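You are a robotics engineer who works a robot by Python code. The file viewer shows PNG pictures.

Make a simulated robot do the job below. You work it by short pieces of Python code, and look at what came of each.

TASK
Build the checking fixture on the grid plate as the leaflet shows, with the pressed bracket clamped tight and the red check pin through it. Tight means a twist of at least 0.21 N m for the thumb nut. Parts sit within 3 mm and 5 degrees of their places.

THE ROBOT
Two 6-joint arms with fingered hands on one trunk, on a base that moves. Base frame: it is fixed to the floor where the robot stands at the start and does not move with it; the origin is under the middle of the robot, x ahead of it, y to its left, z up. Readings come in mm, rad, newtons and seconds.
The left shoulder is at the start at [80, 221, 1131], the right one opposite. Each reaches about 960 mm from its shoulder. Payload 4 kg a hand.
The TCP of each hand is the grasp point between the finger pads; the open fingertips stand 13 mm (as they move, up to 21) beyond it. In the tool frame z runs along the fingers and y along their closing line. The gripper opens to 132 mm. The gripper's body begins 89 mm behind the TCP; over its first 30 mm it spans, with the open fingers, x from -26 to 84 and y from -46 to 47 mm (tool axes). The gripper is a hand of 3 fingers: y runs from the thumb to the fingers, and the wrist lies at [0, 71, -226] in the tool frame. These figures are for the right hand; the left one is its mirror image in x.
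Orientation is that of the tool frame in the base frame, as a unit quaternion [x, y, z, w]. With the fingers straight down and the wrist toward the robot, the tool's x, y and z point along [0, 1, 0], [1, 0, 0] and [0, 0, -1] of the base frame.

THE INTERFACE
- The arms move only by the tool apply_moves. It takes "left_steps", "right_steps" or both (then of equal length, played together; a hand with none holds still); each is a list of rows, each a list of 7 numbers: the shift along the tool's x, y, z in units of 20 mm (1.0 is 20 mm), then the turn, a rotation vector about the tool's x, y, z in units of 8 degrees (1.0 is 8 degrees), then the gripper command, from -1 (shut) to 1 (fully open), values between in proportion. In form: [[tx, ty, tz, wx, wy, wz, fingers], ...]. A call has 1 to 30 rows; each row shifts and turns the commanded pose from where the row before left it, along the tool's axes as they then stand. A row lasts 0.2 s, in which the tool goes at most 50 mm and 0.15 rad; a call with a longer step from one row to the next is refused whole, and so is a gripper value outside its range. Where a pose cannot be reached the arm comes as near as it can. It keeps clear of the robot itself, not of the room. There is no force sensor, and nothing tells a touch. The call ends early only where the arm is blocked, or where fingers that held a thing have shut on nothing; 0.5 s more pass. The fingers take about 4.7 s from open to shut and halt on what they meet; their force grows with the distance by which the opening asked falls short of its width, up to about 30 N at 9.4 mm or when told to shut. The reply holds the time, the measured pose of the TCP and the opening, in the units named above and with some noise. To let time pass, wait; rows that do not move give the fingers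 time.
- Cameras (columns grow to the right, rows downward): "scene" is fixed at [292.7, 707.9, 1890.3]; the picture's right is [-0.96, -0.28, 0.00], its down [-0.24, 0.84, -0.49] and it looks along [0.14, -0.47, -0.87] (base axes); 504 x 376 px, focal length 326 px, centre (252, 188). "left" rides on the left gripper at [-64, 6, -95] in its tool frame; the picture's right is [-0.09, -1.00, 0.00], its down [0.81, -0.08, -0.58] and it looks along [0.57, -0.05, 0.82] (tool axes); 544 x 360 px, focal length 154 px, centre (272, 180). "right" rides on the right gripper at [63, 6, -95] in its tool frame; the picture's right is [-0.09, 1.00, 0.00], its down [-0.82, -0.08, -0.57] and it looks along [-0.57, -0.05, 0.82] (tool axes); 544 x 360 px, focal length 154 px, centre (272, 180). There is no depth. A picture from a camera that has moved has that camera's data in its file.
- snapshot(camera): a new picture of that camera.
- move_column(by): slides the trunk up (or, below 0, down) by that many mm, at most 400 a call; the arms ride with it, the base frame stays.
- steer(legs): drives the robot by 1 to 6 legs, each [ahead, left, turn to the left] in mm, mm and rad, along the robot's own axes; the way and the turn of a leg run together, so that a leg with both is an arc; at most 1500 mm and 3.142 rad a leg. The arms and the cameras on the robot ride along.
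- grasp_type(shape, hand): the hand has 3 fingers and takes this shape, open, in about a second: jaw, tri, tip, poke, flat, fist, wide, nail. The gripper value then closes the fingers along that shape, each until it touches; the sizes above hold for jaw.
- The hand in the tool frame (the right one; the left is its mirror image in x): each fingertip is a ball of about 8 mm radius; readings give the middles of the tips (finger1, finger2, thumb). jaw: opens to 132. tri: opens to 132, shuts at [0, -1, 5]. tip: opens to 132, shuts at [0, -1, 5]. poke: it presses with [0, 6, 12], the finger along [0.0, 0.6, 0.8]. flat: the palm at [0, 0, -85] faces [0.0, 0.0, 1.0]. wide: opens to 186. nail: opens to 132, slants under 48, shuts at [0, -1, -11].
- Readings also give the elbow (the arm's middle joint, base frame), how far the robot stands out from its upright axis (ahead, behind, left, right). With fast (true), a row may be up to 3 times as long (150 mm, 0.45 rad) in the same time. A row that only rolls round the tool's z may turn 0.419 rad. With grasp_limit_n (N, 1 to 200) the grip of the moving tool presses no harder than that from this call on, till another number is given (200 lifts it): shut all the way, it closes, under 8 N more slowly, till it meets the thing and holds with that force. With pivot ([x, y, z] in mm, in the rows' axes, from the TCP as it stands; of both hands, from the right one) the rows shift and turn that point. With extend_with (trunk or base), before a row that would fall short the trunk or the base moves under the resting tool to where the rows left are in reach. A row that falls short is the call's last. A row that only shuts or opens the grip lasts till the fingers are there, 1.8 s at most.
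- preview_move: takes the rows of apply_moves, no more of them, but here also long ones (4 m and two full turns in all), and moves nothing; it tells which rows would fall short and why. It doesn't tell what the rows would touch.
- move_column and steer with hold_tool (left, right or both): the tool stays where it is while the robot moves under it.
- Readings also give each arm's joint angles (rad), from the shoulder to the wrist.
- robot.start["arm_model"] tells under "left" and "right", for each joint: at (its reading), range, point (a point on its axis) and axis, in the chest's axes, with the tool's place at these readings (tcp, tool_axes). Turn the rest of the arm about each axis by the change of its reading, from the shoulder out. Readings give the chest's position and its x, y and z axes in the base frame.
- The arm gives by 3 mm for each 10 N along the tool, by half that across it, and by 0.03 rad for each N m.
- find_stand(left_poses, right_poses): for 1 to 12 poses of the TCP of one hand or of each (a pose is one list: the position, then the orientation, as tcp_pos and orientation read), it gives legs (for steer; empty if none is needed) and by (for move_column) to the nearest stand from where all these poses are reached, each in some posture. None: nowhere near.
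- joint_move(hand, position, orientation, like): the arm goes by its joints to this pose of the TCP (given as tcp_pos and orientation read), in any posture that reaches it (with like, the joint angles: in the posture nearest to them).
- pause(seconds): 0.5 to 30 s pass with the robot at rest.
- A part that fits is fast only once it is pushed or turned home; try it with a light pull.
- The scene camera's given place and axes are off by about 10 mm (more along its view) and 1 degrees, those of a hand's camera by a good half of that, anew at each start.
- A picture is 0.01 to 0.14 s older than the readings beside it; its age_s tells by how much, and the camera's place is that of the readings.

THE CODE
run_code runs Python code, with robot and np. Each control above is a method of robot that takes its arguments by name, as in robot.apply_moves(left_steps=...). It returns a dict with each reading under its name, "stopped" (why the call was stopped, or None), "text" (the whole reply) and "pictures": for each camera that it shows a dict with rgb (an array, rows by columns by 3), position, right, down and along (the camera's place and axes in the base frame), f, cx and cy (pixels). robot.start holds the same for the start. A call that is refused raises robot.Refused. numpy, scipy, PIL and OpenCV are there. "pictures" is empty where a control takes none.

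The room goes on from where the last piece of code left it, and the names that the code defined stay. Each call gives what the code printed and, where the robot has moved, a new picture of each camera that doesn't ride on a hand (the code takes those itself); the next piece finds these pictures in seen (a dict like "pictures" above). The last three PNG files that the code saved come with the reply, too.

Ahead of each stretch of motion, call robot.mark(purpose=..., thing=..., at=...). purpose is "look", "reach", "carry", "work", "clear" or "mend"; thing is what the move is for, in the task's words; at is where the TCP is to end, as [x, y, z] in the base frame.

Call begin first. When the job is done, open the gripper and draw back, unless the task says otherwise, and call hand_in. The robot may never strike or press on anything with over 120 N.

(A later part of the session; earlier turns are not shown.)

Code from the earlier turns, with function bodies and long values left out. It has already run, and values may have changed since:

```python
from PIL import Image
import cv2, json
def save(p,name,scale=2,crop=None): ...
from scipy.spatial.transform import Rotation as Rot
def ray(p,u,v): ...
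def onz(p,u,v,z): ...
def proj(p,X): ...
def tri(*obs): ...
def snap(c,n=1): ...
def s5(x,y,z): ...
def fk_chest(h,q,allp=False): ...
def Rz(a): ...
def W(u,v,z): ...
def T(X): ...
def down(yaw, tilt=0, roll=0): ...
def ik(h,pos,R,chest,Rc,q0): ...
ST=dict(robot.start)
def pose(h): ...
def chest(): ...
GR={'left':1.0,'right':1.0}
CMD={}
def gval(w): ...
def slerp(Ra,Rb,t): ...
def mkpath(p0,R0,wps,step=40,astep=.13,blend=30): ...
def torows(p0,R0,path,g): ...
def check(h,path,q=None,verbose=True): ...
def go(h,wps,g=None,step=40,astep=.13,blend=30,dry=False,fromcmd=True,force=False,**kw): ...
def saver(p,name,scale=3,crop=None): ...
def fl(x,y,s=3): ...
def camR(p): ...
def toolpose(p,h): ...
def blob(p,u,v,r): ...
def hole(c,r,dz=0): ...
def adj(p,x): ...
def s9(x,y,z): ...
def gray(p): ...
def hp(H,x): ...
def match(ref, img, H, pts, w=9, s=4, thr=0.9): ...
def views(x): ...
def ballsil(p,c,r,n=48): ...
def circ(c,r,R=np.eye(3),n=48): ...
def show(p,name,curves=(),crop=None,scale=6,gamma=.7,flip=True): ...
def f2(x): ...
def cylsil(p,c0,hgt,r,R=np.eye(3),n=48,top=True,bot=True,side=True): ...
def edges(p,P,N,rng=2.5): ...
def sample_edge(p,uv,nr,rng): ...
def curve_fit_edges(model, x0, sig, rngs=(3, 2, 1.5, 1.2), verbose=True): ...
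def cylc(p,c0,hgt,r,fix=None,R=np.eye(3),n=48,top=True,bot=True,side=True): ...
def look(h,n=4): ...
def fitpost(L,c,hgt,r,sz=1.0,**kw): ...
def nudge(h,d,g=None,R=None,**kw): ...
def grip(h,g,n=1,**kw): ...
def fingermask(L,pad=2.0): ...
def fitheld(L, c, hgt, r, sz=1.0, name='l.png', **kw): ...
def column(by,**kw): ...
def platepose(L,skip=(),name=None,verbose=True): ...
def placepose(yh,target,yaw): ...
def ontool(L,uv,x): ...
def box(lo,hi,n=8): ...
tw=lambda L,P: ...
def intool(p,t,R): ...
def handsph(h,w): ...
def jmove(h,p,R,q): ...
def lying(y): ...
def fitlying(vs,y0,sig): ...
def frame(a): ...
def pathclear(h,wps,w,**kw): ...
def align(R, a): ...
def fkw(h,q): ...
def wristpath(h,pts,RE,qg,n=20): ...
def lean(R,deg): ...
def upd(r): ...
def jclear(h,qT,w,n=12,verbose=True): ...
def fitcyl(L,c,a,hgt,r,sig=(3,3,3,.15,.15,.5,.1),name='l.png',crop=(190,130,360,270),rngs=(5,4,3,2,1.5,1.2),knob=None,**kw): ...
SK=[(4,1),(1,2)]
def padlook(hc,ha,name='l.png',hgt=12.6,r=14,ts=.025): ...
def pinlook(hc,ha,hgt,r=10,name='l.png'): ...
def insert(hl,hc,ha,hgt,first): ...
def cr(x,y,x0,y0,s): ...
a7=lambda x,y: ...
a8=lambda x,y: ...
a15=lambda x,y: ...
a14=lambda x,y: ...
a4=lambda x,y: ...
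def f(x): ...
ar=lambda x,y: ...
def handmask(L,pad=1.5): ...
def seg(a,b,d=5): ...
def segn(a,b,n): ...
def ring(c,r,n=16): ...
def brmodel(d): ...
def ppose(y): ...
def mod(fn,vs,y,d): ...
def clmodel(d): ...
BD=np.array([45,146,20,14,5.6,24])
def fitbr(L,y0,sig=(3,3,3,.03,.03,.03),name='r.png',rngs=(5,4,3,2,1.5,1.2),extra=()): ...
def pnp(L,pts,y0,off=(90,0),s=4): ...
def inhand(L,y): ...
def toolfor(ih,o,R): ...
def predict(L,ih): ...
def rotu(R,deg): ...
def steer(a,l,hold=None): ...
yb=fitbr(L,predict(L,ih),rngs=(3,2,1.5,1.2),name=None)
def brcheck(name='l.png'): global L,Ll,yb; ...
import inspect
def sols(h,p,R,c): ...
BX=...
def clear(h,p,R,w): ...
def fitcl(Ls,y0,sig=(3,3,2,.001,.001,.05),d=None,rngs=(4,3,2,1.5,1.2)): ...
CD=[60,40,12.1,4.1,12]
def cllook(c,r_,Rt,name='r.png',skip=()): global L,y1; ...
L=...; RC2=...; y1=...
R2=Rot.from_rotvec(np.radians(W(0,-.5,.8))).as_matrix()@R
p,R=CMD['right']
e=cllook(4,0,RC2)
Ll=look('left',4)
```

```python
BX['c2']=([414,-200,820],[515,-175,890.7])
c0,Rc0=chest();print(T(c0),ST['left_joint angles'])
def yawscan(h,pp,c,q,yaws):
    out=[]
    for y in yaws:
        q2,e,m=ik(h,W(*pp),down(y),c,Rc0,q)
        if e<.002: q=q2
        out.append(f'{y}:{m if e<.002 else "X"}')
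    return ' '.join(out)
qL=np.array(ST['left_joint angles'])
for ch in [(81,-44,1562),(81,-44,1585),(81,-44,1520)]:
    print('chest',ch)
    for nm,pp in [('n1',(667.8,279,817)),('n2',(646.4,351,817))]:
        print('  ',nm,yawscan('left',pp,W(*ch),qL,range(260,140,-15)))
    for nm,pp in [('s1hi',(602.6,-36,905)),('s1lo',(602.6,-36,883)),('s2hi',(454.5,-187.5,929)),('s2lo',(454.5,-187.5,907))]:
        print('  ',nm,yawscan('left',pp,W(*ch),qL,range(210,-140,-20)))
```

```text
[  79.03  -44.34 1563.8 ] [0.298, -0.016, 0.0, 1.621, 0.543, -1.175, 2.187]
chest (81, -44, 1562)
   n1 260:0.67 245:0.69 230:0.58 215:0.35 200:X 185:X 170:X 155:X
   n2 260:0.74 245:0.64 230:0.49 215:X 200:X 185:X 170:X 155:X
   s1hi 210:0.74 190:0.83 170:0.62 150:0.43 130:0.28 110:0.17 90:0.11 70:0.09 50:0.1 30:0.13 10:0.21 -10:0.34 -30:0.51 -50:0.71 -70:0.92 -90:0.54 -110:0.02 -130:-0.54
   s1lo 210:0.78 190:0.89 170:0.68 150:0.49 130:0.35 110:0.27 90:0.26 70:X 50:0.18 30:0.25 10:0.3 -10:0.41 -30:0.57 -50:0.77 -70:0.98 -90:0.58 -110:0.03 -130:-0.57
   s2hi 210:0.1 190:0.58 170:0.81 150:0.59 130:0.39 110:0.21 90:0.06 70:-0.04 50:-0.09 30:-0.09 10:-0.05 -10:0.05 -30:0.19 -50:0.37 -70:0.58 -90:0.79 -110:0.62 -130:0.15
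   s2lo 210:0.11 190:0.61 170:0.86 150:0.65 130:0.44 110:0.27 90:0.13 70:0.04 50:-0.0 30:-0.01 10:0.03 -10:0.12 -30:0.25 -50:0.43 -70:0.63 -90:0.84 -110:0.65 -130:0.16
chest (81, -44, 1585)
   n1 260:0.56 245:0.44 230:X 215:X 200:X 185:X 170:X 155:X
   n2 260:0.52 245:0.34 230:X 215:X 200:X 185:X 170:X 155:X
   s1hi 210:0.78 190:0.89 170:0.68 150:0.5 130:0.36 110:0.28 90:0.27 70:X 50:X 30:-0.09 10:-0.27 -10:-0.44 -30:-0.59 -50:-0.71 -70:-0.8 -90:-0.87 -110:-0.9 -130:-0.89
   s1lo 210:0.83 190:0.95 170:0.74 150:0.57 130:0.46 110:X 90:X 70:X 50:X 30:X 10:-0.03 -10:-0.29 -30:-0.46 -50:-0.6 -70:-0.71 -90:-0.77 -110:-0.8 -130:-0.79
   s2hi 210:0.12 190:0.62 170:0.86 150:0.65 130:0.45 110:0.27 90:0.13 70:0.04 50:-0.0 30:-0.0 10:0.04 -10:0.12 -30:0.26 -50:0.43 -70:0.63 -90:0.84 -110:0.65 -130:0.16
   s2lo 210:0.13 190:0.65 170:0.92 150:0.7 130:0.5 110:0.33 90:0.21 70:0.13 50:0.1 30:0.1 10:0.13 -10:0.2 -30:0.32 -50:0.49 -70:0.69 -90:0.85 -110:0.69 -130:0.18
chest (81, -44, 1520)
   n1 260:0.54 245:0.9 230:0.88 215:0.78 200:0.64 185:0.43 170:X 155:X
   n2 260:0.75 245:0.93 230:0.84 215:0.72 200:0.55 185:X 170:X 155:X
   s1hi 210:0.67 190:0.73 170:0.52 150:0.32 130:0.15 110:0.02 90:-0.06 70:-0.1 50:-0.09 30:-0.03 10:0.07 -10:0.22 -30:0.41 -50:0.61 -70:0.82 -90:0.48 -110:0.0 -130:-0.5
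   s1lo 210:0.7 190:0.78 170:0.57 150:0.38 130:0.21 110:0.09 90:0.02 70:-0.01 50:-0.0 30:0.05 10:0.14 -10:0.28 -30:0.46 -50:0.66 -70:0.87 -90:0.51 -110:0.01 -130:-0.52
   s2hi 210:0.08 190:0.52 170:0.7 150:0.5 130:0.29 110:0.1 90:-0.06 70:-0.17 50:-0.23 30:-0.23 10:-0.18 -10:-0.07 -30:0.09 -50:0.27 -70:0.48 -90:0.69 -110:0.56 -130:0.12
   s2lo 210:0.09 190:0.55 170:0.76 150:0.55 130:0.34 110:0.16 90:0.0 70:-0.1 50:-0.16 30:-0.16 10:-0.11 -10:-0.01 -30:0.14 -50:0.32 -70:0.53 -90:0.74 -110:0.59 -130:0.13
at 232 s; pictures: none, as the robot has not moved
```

```python
mk=cv2.dilate(L['mask'].astype('uint8'),np.ones((5,5)))>0
def campose(L,p,R):
    dR=R@L['R'].T;q=dict(L);q['position']=p+dR@(L['position']-L['tcp'])
    for k in('right','down','along'): q[k]=dR@np.array(L[k])
    return q
def vis(q,P):
    uv=proj(q,P);d=(P-q['position'])@q['along'];ij=uv.astype(int)
    ok=(d>20)&(ij[:,0]>5)&(ij[:,0]<539)&(ij[:,1]>5)&(ij[:,1]<355)
    return ok.all() and not mk[ij[:,1],ij[:,0]].any(),uv
res=[]
for u in range(380,660,30):
  for v in range(-440,-280,20):
    for z in(905,930,955):
      if min(np.hypot(u-454,v+188),np.hypot(u-603,v+36))<215: continue
      for yaw in range(-80,11,10):
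        q=campose(L,W(u,v,z),down(yaw));sc=[]
        for c_,r_,z0 in((1,3,47),(4,0,71)):
            P=np.vstack([circ(hole(c_,r_,z0+dz),16,n=8)[0] for dz in(0,36)])
            ok,uv=vis(q,P);sc.append(ok*np.linalg.norm(uv[:8].mean(0)-uv[8:].mean(0))/36)
        if min(sc)>0: res.append((round(min(sc),3),round(max(sc),3),u,v,z,yaw))
res.sort(reverse=True)
for x in res[:25]:
    print(x,ik('right',W(*x[2:5]),down(x[5]),c0,Rc0,ST['right_joint angles']))
print([x for x in res if x[2]<=500][:10])
```

```text
(np.float64(0.839), np.float64(1.066), 620, -340, 905, -20) (array([ 0.3 ,  0.24,  0.  ,  1.21,  0.7 , -1.45,  1.53]), 0.0, 0.55)
(np.float64(0.836), np.float64(1.072), 620, -360, 905, -20) (array([ 0.34,  0.26,  0.  ,  1.18,  0.7 , -1.47,  1.49]), 0.0, 0.53)
(np.float64(0.834), np.float64(1.172), 650, -340, 905, -10) (array([ 0.28,  0.38,  0.  ,  1.01,  0.69, -1.5 ,  1.37]), 0.0, 0.5)
(np.float64(0.832), np.float64(1.148), 650, -320, 905, -10) (array([ 0.25,  0.36,  0.  ,  1.04,  0.7 , -1.49,  1.4 ]), 0.0, 0.52)
(np.float64(0.831), np.float64(1.123), 650, -300, 905, -10) (array([ 0.21,  0.34,  0.  ,  1.06,  0.7 , -1.47,  1.44]), 0.0, 0.54)
(np.float64(0.726), np.float64(1.11), 650, -300, 930, 0) (array([ 0.2 ,  0.36,  0.  ,  1.11,  0.68, -1.63,  1.35]), 0.0, 0.38)
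(np.float64(0.706), np.float64(0.9), 620, -380, 930, -20) (array([ 0.38,  0.27,  0.  ,  1.24,  0.7 , -1.55,  1.5 ]), 0.0, 0.45)
(np.float64(0.706), np.float64(0.892), 620, -360, 930, -20) (array([ 0.34,  0.25,  0.  ,  1.27,  0.7 , -1.53,  1.54]), 0.0, 0.47)
(np.float64(0.705), np.float64(0.962), 650, -340, 930, -10) (array([ 0.28,  0.36,  0.  ,  1.12,  0.69, -1.57,  1.42]), 0.0, 0.44)
(np.float64(0.705), np.float64(0.884), 620, -340, 930, -20) (array([ 0.3 ,  0.23,  0.  ,  1.3 ,  0.7 , -1.51,  1.58]), 0.0, 0.49)
(np.float64(0.702), np.float64(0.939), 650, -320, 930, -10) (array([ 0.25,  0.34,  0.  ,  1.14,  0.69, -1.55,  1.46]), 0.0, 0.45)
(np.float64(0.699), np.float64(0.915), 650, -300, 930, -10) (array([ 0.21,  0.32,  0.  ,  1.17,  0.7 , -1.53,  1.49]), 0.0, 0.47)
(np.float64(0.643), np.float64(0.811), 620, -380, 905, -60) (array([ 0.35,  0.15,  0.  ,  1.33,  0.6 , -1.07,  2.08]), 0.0, 0.92)
(np.float64(0.642), np.float64(0.842), 560, -380, 905, -70) (array([ 0.38, -0.03,  0.  ,  1.55,  0.53, -1.03,  2.24]), 0.0, 0.76)
(np.float64(0.631), np.float64(0.786), 620, -400, 905, -60) (array([ 0.39,  0.17,  0.  ,  1.31,  0.61, -1.09,  2.04]), 0.0, 0.91)
(np.float64(0.627), np.float64(0.816), 560, -400, 905, -70) (array([ 0.43, -0.01,  0.  ,  1.52,  0.55, -1.05,  2.19]), 0.0, 0.81)
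(np.float64(0.624), np.float64(0.83), 590, -360, 955, -20) (array([ 0.37,  0.16,  0.  ,  1.47,  0.7 , -1.63,  1.59]), 0.0, 0.38)
(np.float64(0.622), np.float64(0.763), 560, -380, 955, -30) (array([ 0.44,  0.07,  0.  ,  1.57,  0.69, -1.58,  1.68]), 0.0, 0.43)
(np.float64(0.619), np.float64(0.762), 620, -420, 905, -60) (array([ 0.43,  0.19,  0.  ,  1.27,  0.63, -1.11,  2.  ]), 0.0, 0.9)
(np.float64(0.617), np.float64(0.901), 650, -300, 955, 0) (array([ 0.2 ,  0.35,  0.  ,  1.2 ,  0.68, -1.69,  1.4 ]), 0.0, 0.32)
(np.float64(0.617), np.float64(0.83), 500, -400, 905, -80) (array([ 0.48, -0.18,  0.  ,  1.69,  0.49, -0.99,  2.32]), 0.0, 0.69)
(np.float64(0.614), np.float64(0.792), 560, -420, 905, -70) (array([ 0.48,  0.01,  0.  ,  1.49,  0.57, -1.07,  2.14]), 0.0, 0.86)
(np.float64(0.608), np.float64(0.838), 530, -400, 905, -80) (array([ 0.44, -0.1 ,  0.  ,  1.62,  0.47, -0.97,  2.36]), 0.0, 0.64)
(np.float64(0.607), np.float64(0.741), 620, -440, 905, -60) (array([ 0.47,  0.22,  0.  ,  1.24,  0.64, -1.13,  1.96]), 0.0, 0.88)
(np.float64(0.606), np.float64(0.763), 620, -380, 955, -20) (array([ 0.38,  0.26,  0.  ,  1.33,  0.7 , -1.61,  1.55]), 0.0, 0.4)
[(np.float64(0.617), np.float64(0.83), 500, -400, 905, -80), (np.float64(0.602), np.float64(0.806), 500, -420, 905, -80), (np.float64(0.588), np.float64(0.783), 500, -440, 905, -80), (np.float64(0.546), np.float64(0.697), 500, -400, 930, -80), (np.float64(0.535), np.float64(0.683), 500, -420, 930, -80), (np.float64(0.533), np.float64(0.667), 470, -440, 930, -80), (np.float64(0.525), np.float64(0.668), 500, -440, 930, -80), (np.float64(0.487), np.float64(0.594), 500, -400, 955, -80), (np.float64(0.487), np.float64(0.584), 470, -420, 955, -80), (np.float64(0.479), np.float64(0.586), 500, -420, 955, -80)]
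at 232 s; pictures: none, as the robot has not moved
```

```python
def sweep(h,pp,c,q,y0,y1_):
    Q=[]
    for y in np.linspace(y0,y1_,30):
        q,e,m=ik(h,W(*pp),down(y),c,Rc0,q)
        if e>.002: return 'X'
        Q.append(q)
    Q=np.array(Q);return f'q4min {Q[:,3].min():.2f} q6 {2.007+Q[:,5].min():.2f} q7 {Q[0,6]:.2f} {Q[-1,6]:.2f}'
for ch in [(80,-44,1552),(80,-44,1563),(80,-44,1587),(120,-44,1587),(150,-44,1587),(176,-44,1587)]:
    print(ch)
    for nm,pp,ys in [('s1hi',(602.6,-36,900),(225,-100)),('s1lo',(602.6,-36,883),(225,-100)),('s2hi',(454.5,-187.5,924),(205,-125)),('s2lo',(454.5,-187.5,907),(205,-125))]:
        print('   ',nm,sweep('left',pp,W(*ch),qL,*ys))
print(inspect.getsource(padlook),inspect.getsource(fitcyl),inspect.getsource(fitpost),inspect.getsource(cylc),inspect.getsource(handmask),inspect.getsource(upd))
```

```text
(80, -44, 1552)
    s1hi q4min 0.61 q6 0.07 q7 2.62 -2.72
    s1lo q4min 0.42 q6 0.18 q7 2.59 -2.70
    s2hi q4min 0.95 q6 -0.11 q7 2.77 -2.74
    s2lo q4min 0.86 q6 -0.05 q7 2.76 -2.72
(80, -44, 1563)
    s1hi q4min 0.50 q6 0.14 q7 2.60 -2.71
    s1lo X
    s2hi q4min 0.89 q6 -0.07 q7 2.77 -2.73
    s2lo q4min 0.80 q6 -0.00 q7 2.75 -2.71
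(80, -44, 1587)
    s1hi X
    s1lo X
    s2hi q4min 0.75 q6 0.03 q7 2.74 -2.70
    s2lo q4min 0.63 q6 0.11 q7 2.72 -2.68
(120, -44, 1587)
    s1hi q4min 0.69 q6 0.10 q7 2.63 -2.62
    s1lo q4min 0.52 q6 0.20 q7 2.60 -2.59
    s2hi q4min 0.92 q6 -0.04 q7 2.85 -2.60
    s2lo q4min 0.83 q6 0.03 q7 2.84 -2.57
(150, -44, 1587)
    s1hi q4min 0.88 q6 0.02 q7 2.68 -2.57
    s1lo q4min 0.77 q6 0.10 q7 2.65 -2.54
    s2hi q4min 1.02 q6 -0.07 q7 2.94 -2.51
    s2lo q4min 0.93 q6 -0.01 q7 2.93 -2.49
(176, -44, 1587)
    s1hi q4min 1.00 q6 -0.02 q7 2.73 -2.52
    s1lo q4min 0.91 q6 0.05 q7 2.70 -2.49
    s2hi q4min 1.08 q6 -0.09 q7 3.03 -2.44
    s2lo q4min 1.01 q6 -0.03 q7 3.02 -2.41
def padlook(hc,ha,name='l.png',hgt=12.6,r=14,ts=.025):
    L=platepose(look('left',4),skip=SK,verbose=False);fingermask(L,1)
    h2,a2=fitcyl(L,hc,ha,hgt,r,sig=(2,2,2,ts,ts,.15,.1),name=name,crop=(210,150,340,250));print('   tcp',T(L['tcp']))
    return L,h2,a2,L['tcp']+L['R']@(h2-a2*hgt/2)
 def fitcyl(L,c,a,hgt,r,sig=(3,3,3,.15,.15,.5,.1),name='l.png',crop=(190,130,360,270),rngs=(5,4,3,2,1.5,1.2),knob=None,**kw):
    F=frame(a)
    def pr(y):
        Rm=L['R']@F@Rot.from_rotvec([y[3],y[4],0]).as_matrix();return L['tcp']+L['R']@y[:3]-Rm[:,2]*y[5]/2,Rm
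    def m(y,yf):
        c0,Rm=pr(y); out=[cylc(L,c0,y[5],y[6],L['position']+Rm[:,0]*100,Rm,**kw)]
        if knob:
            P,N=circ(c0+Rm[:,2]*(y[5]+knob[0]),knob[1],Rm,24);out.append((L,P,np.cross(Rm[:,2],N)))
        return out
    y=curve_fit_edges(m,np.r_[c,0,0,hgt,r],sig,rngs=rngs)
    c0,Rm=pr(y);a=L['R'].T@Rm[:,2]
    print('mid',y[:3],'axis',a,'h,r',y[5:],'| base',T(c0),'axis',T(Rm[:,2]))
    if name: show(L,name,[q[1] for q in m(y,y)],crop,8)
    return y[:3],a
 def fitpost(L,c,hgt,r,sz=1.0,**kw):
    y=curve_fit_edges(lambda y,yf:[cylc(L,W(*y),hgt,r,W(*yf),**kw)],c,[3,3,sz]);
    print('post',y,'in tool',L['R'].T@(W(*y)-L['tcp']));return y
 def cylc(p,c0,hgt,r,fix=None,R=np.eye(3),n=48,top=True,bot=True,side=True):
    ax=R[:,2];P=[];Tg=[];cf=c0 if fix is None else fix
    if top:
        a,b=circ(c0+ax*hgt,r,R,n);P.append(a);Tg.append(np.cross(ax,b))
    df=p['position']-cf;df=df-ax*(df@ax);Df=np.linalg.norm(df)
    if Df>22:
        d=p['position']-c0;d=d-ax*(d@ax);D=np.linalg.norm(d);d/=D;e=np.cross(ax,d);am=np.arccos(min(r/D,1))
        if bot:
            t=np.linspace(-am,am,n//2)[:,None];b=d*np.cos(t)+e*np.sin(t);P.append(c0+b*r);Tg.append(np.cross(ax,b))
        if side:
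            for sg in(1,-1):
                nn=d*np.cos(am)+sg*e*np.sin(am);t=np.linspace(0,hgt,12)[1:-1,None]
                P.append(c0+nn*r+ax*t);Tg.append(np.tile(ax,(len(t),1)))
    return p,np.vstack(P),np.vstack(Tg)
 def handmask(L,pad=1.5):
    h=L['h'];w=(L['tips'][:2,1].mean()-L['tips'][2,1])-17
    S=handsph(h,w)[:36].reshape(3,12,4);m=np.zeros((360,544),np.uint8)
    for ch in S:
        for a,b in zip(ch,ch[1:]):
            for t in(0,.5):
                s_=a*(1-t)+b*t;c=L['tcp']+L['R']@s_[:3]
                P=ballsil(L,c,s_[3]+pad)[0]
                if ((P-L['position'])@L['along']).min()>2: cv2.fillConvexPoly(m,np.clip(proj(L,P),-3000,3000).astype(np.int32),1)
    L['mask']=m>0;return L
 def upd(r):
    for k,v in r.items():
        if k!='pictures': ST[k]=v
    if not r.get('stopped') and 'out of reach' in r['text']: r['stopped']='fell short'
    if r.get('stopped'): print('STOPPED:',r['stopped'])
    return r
at 232 s; pictures: none, as the robot has not moved
```

```python
for yaw in(235,245,255,265):
    print(yaw,clear('left',W(667.8,279,817),down(yaw,0,2.5),46),ik('left',W(667.8,279,817),down(yaw,0,2.5),W(80,-44,1552),Rc0,qL))
def go2(wl,wr,gl=None,gr=None,step=40,astep=.13,blend=30,**kw):
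    P={h:mkpath(*CMD[h],w,step,astep,blend) for h,w in(('left',wl),('right',wr))}
    n=max(len(v) for v in P.values());assert n<=30
    rows={}
    for h,w,g in(('left',wl,gl),('right',wr,gr)):
        k=len(P[h])/n
        while len(P[h])<n:
            P[h]=mkpath(*CMD[h],w,step*k,astep*k,blend);k*=.985
        m,e,q=check(h,P[h],verbose=False);assert m>.02 and e<.01 and len(P[h])==n,(h,m,e,q)
        rows[h]=torows(*CMD[h],P[h],GR[h] if g is None else g)
    r=upd(robot.apply_moves(left_steps=rows['left'],right_steps=rows['right'],**kw))
    for h in P:
        GR[h]=rows[h][-1][6];CMD[h]=P[h][-1];print(h,T(pose(h)[0]),'err',T(pose(h)[0]-CMD[h][0]))
    return r
p,R=CMD['right']
wr=[(p+W(0,0,62),R),(W(590,-350,950),down(-17)),(W(620,-385,925),down(-20))]
print(pathclear('right',wr,42,blend=25))
q=campose(L,W(620,-385,914),down(-20))
for c_,r_,z0 in((1,3,47),(4,0,71)): print(vis(q,np.vstack([circ(hole(c_,r_,z0+dz),16,n=8)[0] for dz in(0,36)]))[0])
Ll=look('left',4);show(Ll,'l.png',[circ(W(667.8,279,816.5),15.25)[0],circ(W(646.4,351,816.5),15.25)[0]],None,2.5)
```

```text
235 {'leaf': (9.5, 32), 'table': (1.3, 24), 'rack': (12.6, 15)} (array([ 0.3 ,  0.42,  0.  ,  0.71,  0.71, -0.82,  1.83]), 0.0, 0.68)
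245 {'leaf': (15.5, 32), 'table': (1.3, 24), 'rack': (10.9, 15)} (array([ 0.28,  0.38,  0.  ,  0.77,  0.64, -0.73,  2.04]), 0.0, 0.73)
255 {'leaf': (23.4, 32), 'table': (1.3, 24), 'rack': (10.6, 15)} (array([ 0.26,  0.36,  0.  ,  0.81,  0.53, -0.65,  2.28]), 0.0, 0.72)
265 {'table': (1.3, 24), 'rack': (11.3, 15)} (array([ 0.24,  0.34,  0.  ,  0.83,  0.36, -0.58,  2.57]), 0.0, 0.43)
{'s2': (16.2, 12), 'bh': (18.5, 12), 'c2': (7.8, 12)}
True
False
look: tcp [576.03 249.6  934.38] err [0.59 0.9  1.74] rot [-0.07 -0.05 -0.09]
at 232 s; pictures: l.png
```

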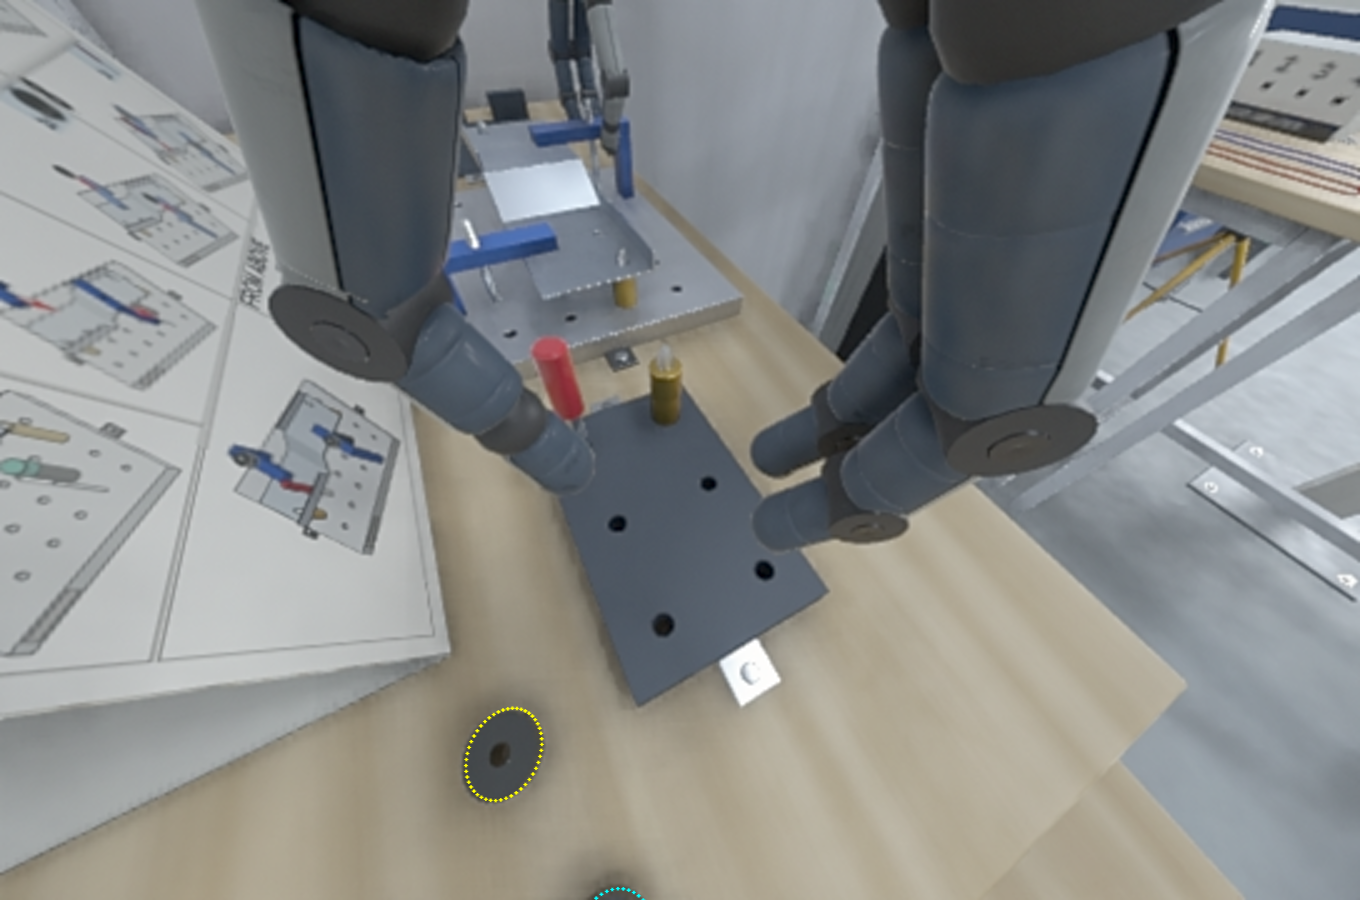

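```python
wr=[(p+W(0,0,62),R),(W(620,-380,940),down(-20))]
print(pathclear('right',wr,42,blend=25))
Rn=down(248,0,2);n1=W(667.8,279,817.5)-Rn[:,1]*1.8
wl=[(W(640,270,925),down(245)),(n1+W(0,0,40),Rn)]
print(pathclear('left',wl,46,blend=25))
robot.mark(purpose='reach',thing='thumb nut',at=list(n1))
r=go2(wl,wr,gl=gval(44),blend=25,step=36)
r=column(-11)
L=handmask(look('left',4))
def nutmodel(d):
    r_,hr=d
    E=[ring((0,0,0),r_,48),ring((0,0,0),hr,20)]
    return np.vstack([e[0] for e in E]),np.vstack([e[1] for e in E])
show(L,'l.png',[circ(W(667.8,279,816.5),15.25,n=16)[0]],(200,140,350,270),8,gamma=.55)
```

```text
{'s2': (16.2, 12), 'bh': (18.6, 12), 'c2': (7.8, 12)}
{}
left [669.27 278.61 856.7 ] err [-0.19  0.28 -0.74]
right [ 618.96 -378.43  941.4 ] err [-1.04  1.57  1.4 ]
look: tcp [668.94 277.36 845.58] err [-0.53 -0.97 -0.86] rot [ 0.15 -0.05  0.05]
at 236 s; pictures: scene, l.png
```

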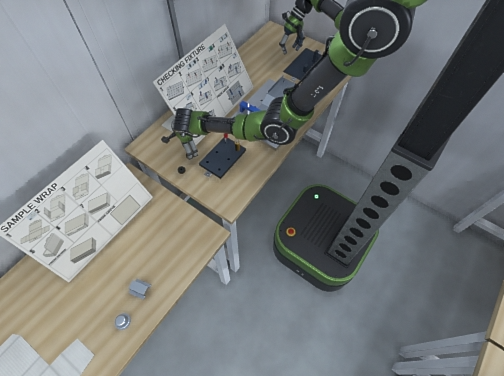

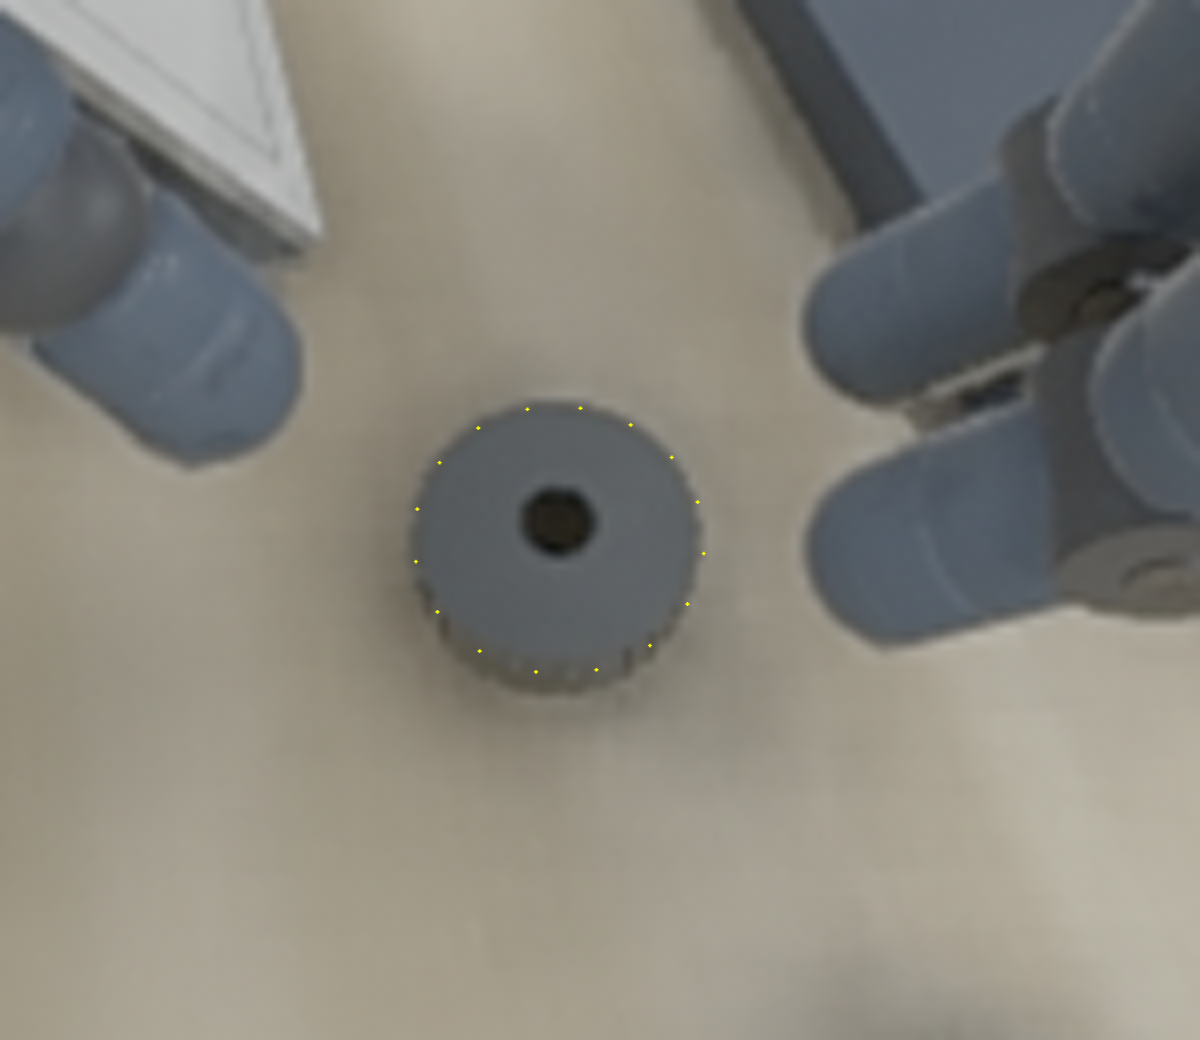

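```python
Ln1=handmask(look('left',8))
def nutm(Ls,y,yf,d,side=True):
    o,Rm=ppose(y);of=W(*yf[:3]);out=[]
    for p in Ls:
        out.append(cylc(p,o-Rm[:,2]*d[2],d[2],d[0],of,Rm,side=False,bot=side))
        P,N=circ(o,d[1],Rm,24);out.append((p,P,np.cross(Rm[:,2],N)))
    return out
y=curve_fit_edges(lambda y,yf:nutm([Ll,Ln1],y,yf,y[6:]),[667.8,279,816.5,0,0,0,15.25,4,8],[3,3,3,.001,.001,.001,1,1,3],rngs=(2,1.5,1.2,1));print(y)
yn=y
show(Ln1,'l.png',[q[1][::3] for q in nutm([Ln1],y,y,y[6:])],(240,180,300,235),16,gamma=.6)
```

```text
look: tcp [668.94 277.36 845.58] err [-0.53 -0.97 -0.86] rot [ 0.15 -0.05  0.05]
  n 173 med px 0.19 [668.37 279.45 819.91   0.    -0.     0.    14.93   3.97   9.45]
at 236 s; pictures: l.png
```

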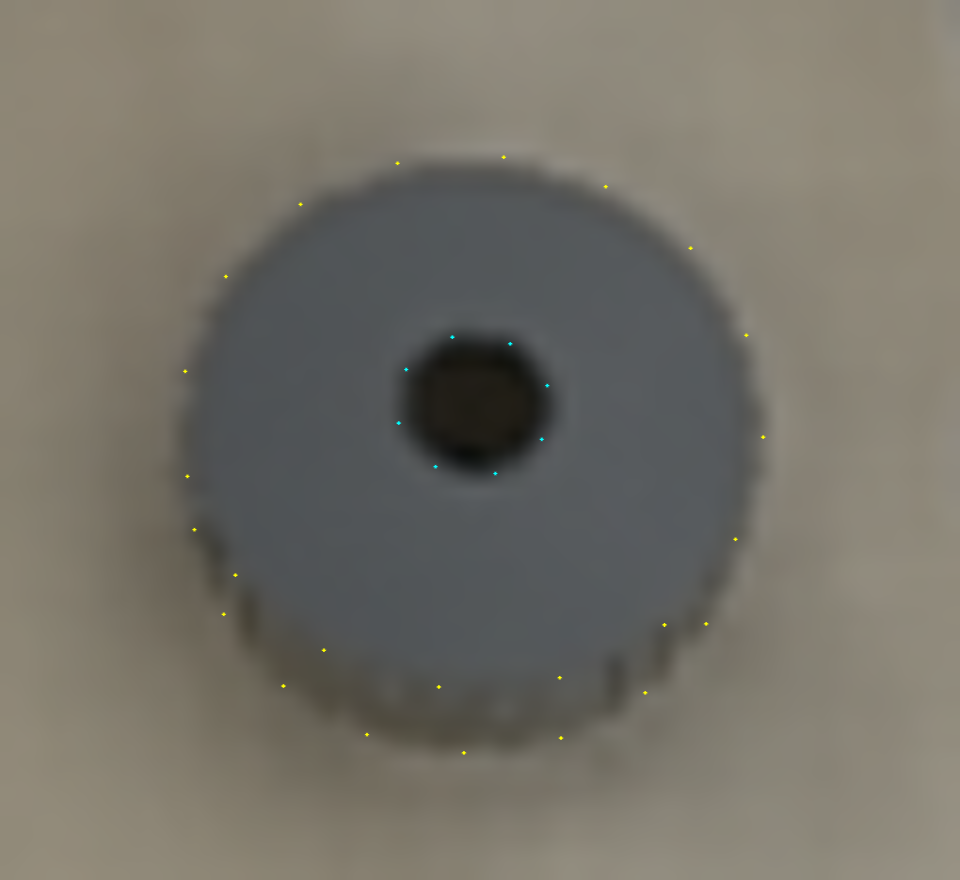

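```python
ND=[15,4,9.6]
def fitnut(Ls,y0,sig=(3,3,2,.001,.001,.001),name='l.png',rngs=(3,2,1.5,1.2,1),crop=(225,150,325,225)):
    y=curve_fit_edges(lambda y,yf:nutm(Ls,y,yf,ND),y0[:6],sig,rngs=rngs);o,R=ppose(y);L=Ls[0]
    print('nut top',y[:3],'tilt',np.degrees(T(R[:,2])[:2]),'in tool',L['R'].T@(o-L['tcp']))
    if name: show(L,name,[q[1][::3] for q in nutm([L],y,y,ND)],crop,10,gamma=.6)
    return y
yn=fitnut([Ln1],yn,name=None)
Rn=down(248,0,0.5);n1=W(yn[0],yn[1],818.6)-Rn[:,1]*1.8
r=go('left',[(n1,Rn)],step=12)
L=handmask(look('left',4));yn=fitnut([L],yn);print(ST['left_fingertips'])
```

```text
n 89 med px 0.2 nut top [668.11 278.88 818.46] tilt [-0.01 -0.02] in tool [-1.02  0.39 27.16]
left at [669.58 277.76 816.  ] err [-0.19 -0.44 -2.58] rot err [0.23 0.1  0.16] w 45.3 t 236.6
look: tcp [668.95 278.45 816.25] err [-0.83  0.24 -2.34] rot [ 0.31  0.08 -0.04]
  n 89 med px 0.17 nut top [668.59 279.81 817.77] tilt [-0.02 -0.03] in tool [-1.13  0.86 -1.51]
[[-12.0, 29.6, 4.8], [12.2, 30.7, 5.4], [-0.2, -30.1, 4.6]]
at 237 s; pictures: scene, l.png
```

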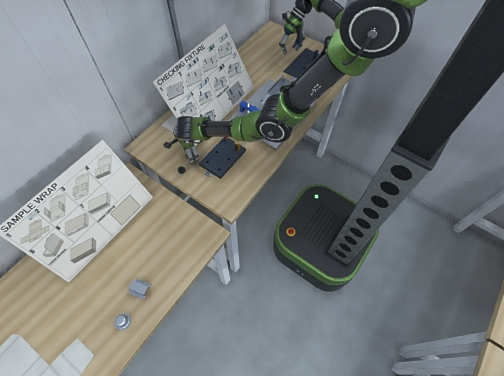

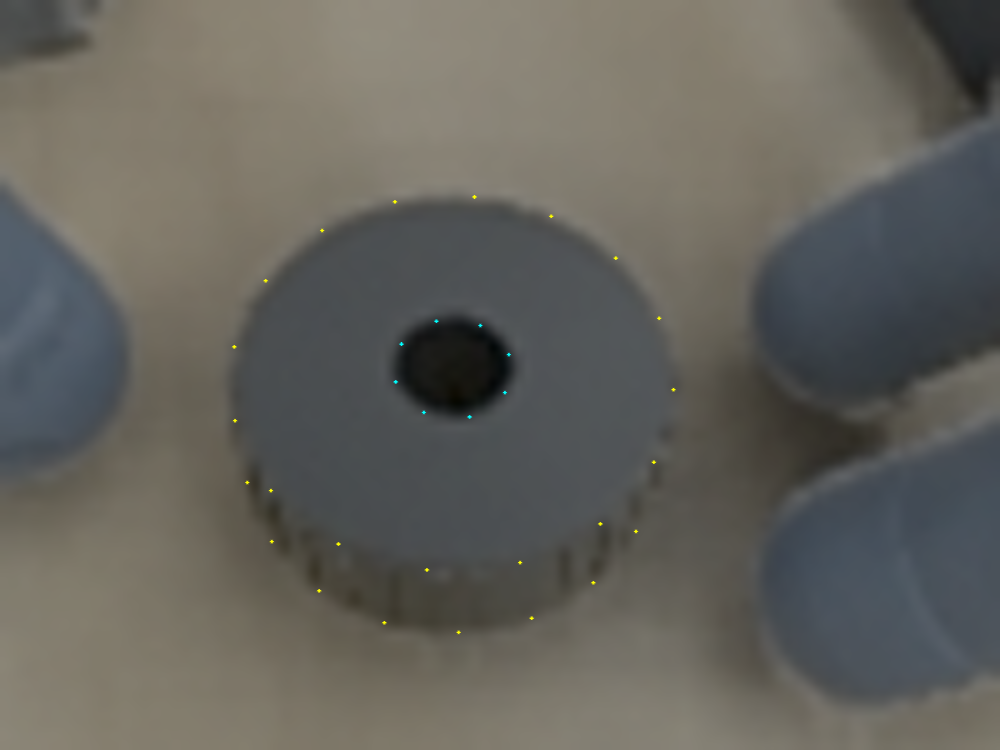

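```python
r=grip('left',-1,grasp_limit_n=9)
L=handmask(look('left',3),0);yn=fitnut([L],yn,sig=(3,3,1.5,.02,.02,.001),name=None);ihn=inhand(L,yn)
robot.mark(purpose='carry',thing='thumb nut',at=list(hole(1,3,82)))
r=nudge('left',W(0,0,40),step=10)
L=handmask(look('left',4),0);yn=fitnut([L],predict(L,ihn),sig=(3,3,1.5,.03,.03,.001));print(ST['left_fingertips'])
```

```text
w 24.3 [[-12.7, 18.8, 5.0], [12.1, 19.3, 5.2], [0.2, -20.9, 3.6]] t 238.6
look: tcp [668.92 278.19 816.12] err [-0.85 -0.02 -2.47] rot [ 0.34  0.07 -0.08]
  n 71 med px 0.11 nut top [668.64 280.12 818.48] tilt [-0.86 -1.22] in tool [-1.7   1.01 -2.34]
left at [667.14 279.21 858.5 ] err [-2.64  1.01 -0.08] rot err [0.23 0.1  0.01] w 24.2 t 240.1
look: tcp [668.42 278.85 857.58] err [-1.35  0.65 -1.  ] rot [ 0.2   0.14 -0.03]
  n 69 med px 0.11 nut top [667.86 280.8  859.81] tilt [-0.86 -0.96] in tool [-1.6   1.28 -2.21]
[[-11.4, 18.0, 5.5], [12.1, 19.3, 5.2], [0.1, -20.4, 3.5]]
at 240 s; pictures: scene, l.png
```

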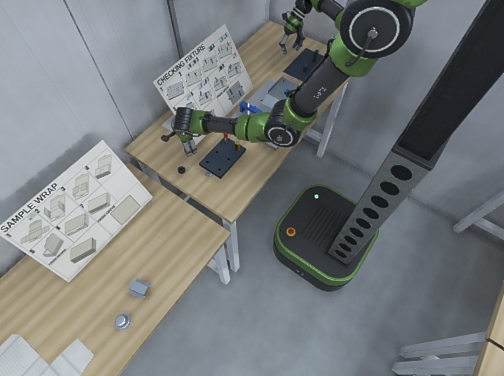

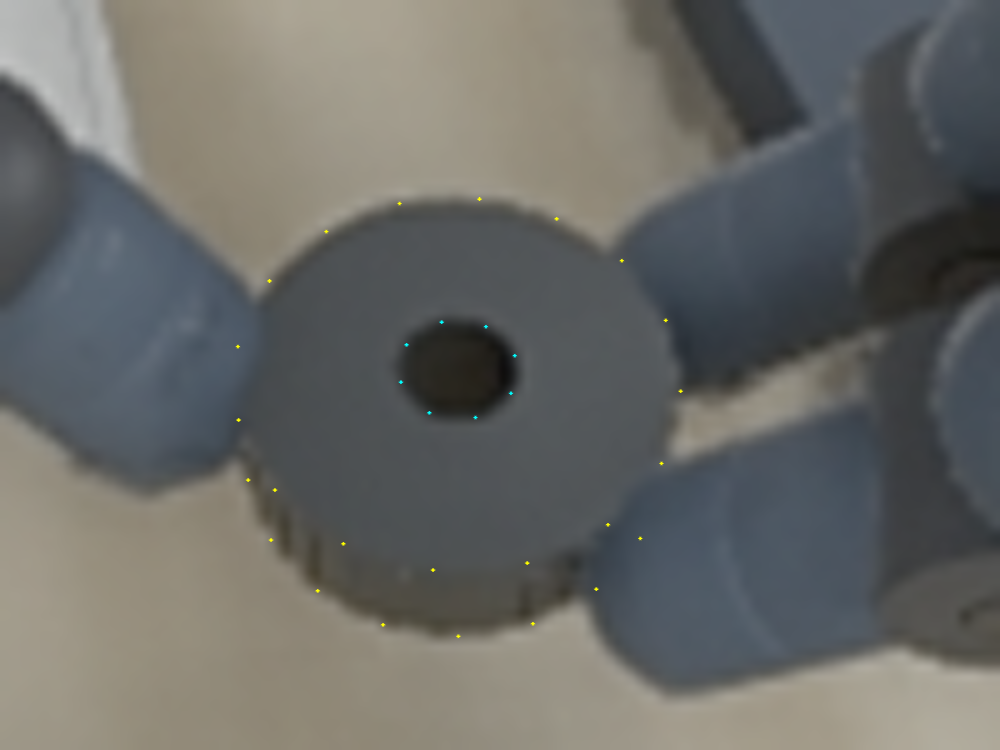

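```python
ihn=inhand(L,yn)
Rs=down(227);ps=hole(1,3,87)-Rs@ihn[0]
p,R=CMD['left']
wps=[(W(650,250,932),R),(ps+W(0,10,28),Rs),(ps,Rs)]
print(pathclear('left',wps,25,blend=22))
r=go('left',wps,step=25,blend=22)
def nutlook(c,r_,name='l.png',rname='r.png',ts=.03,n=4):
    global L,Lr,yn
    L=handmask(platepose(look('left',n),skip=SK),0);yn=fitnut([L],predict(L,ihn),sig=(2,2,1.5,ts,ts,.001),name=name)
    o,R=ppose(yn);e=T(o-R[:,2]*18-hole(c,r_,0));print('nut bottom - stud foot',e,'top',T(o-hole(c,r_,0)),'tips',L['tips'].tolist())
    if rname:
        Lr=platepose(look('right',6),skip=SK,verbose=False);uv=proj(Lr,o-R[:,2]*15).astype(int)
        show(Lr,rname,[circ(o,15,R,n=12)[0],circ(o-R[:,2]*18,4,R,n=4)[0],np.vstack([circ(hole(c,r_,z+(24 if c==4 else 0)),4,n=4)[0] for z in(47,64.4)])],(max(uv[0]-40,0),uv[1]-35,max(uv[0]-40,0)+80,uv[1]+35),12,flip=False)
    return e
e=nutlook(1,3)
```

```text
{'s1': (13.2, 24), 'c1': (24.4, 24)}
left at [600.52 -37.15 902.7 ] err [-2.34  0.92 -1.67] rot err [ 0.25  0.03 -0.04] w 24.2 t 244.4
look: tcp [601.24 -36.59 903.66] err [-1.62  1.47 -0.71] rot [ 0.22 -0.06 -0.03]
few holes {}
  n 71 med px 0.09 nut top [601.34 -34.72 905.62] tilt [-1.84  0.38] in tool [-1.44  1.21 -1.95]
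nut bottom - stud foot [-1.09  1.18 68.05] top [-1.67  1.3  86.04] tips [[-11.4, 18.0, 5.5], [12.1, 19.3, 5.2], [0.1, -20.4, 3.5]]
look: tcp [ 621.03 -379.48  929.91] err [1.03 0.52 0.91] rot [0.38 0.13 0.13]
at 244 s; pictures: scene, l.png, r.png
```

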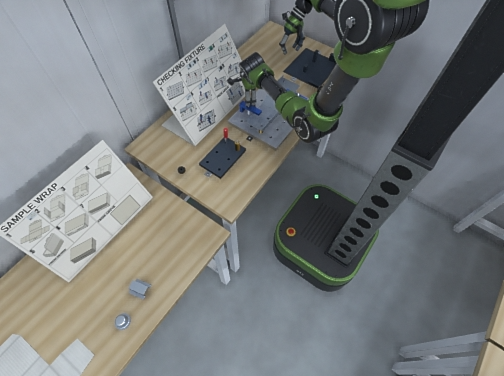

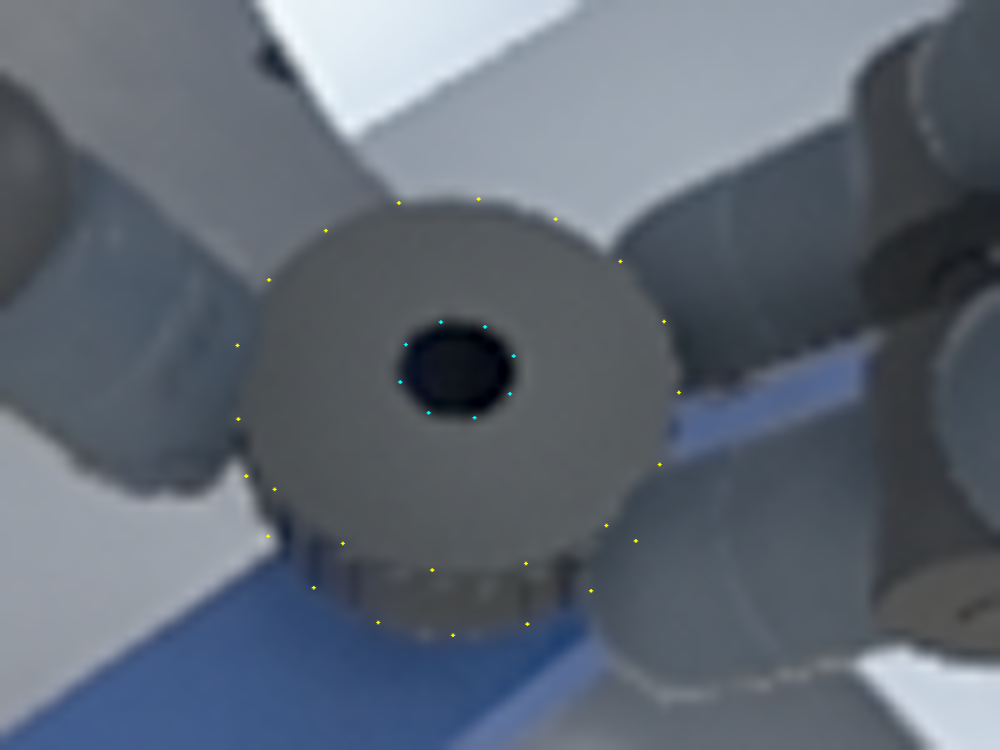

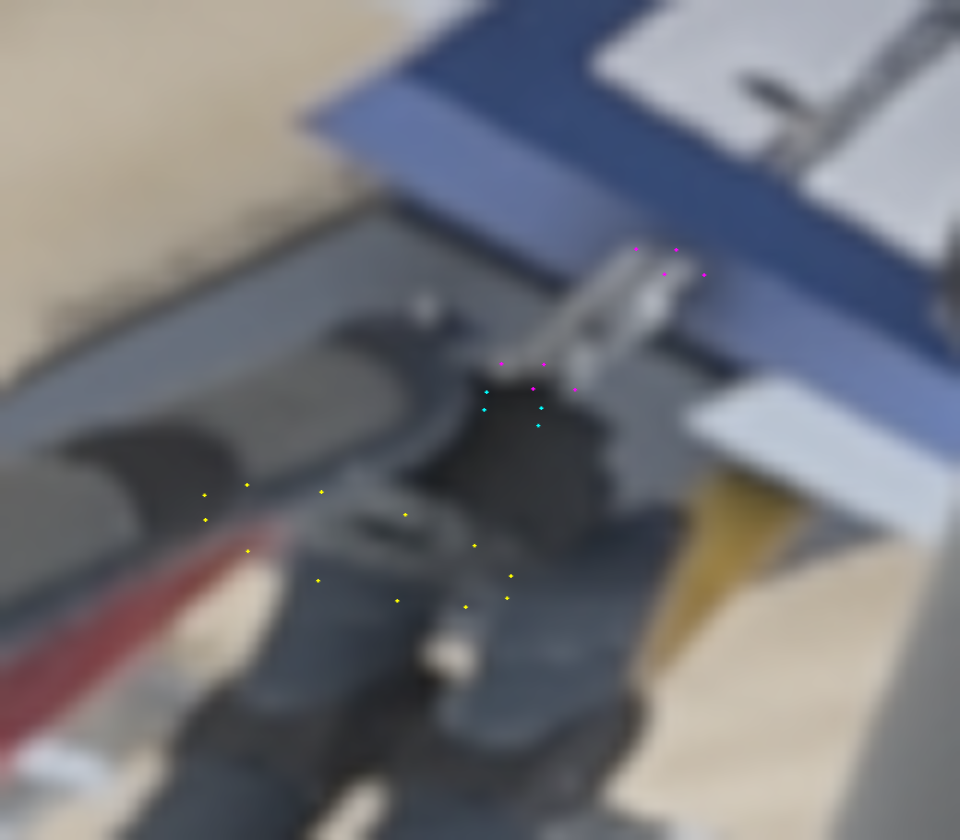

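```python
def virt(p,c,half=35,px=900,name='r.png',curves=(),gamma=.65):
    a=c-p['position'];D=np.linalg.norm(a);a=a/D;rt=np.cross(a,[0,0,1.]);rt/=np.linalg.norm(rt);dn=np.cross(a,rt)
    g=np.linspace(-half,half,px);X,Y=np.meshgrid(g,g);P=c+X.reshape(-1,1)*rt+Y.reshape(-1,1)*dn
    uv=(proj(p,P)-.5).astype('float32').reshape(px,px,2)
    im=cv2.remap(np.asarray(p['rgb'],'float32'),uv[...,0],uv[...,1],cv2.INTER_CUBIC);im=(np.clip(im/255,0,1)**gamma*255).astype('uint8')
    cols=[(255,255,0),(0,255,255),(255,0,255),(0,255,0)]
    for i,C in enumerate(curves):
        d=C-p['position'];d=d/(d@a)[:,None]*D
        for x,y in zip(d@rt,d@dn): cv2.circle(im,(int((x+half)/2/half*(px-1)),int((y+half)/2/half*(px-1))),2,cols[i%4],-1)
    if name: Image.fromarray(im).save(name)
    return im
YC={1:np.r_[T(hole(1,3,46.9)),0,0,np.radians(1.18)],4:np.r_[T(hole(4,0,70.9)),0,0,np.radians(-179.15)]}
o,R=ppose(yn)
virt(Lr,hole(1,3,68),curves=[circ(o,15,R,n=12)[0],np.array([hole(1,3,z) for z in range(40,100,5)])])
show(L,'l.png',[mod(clmodel,[L],YC[1],CD)[0][1][:48],mod(brmodel,[L],yb,BD)[0][1],np.array([hole(c,3) for c in range(6)])],(60,40,484,360),3)
print(SK)
```

```text
[(4, 1), (1, 2), (5, 2), (0, 1)]
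at 244 s; pictures: r.png, l.png
```

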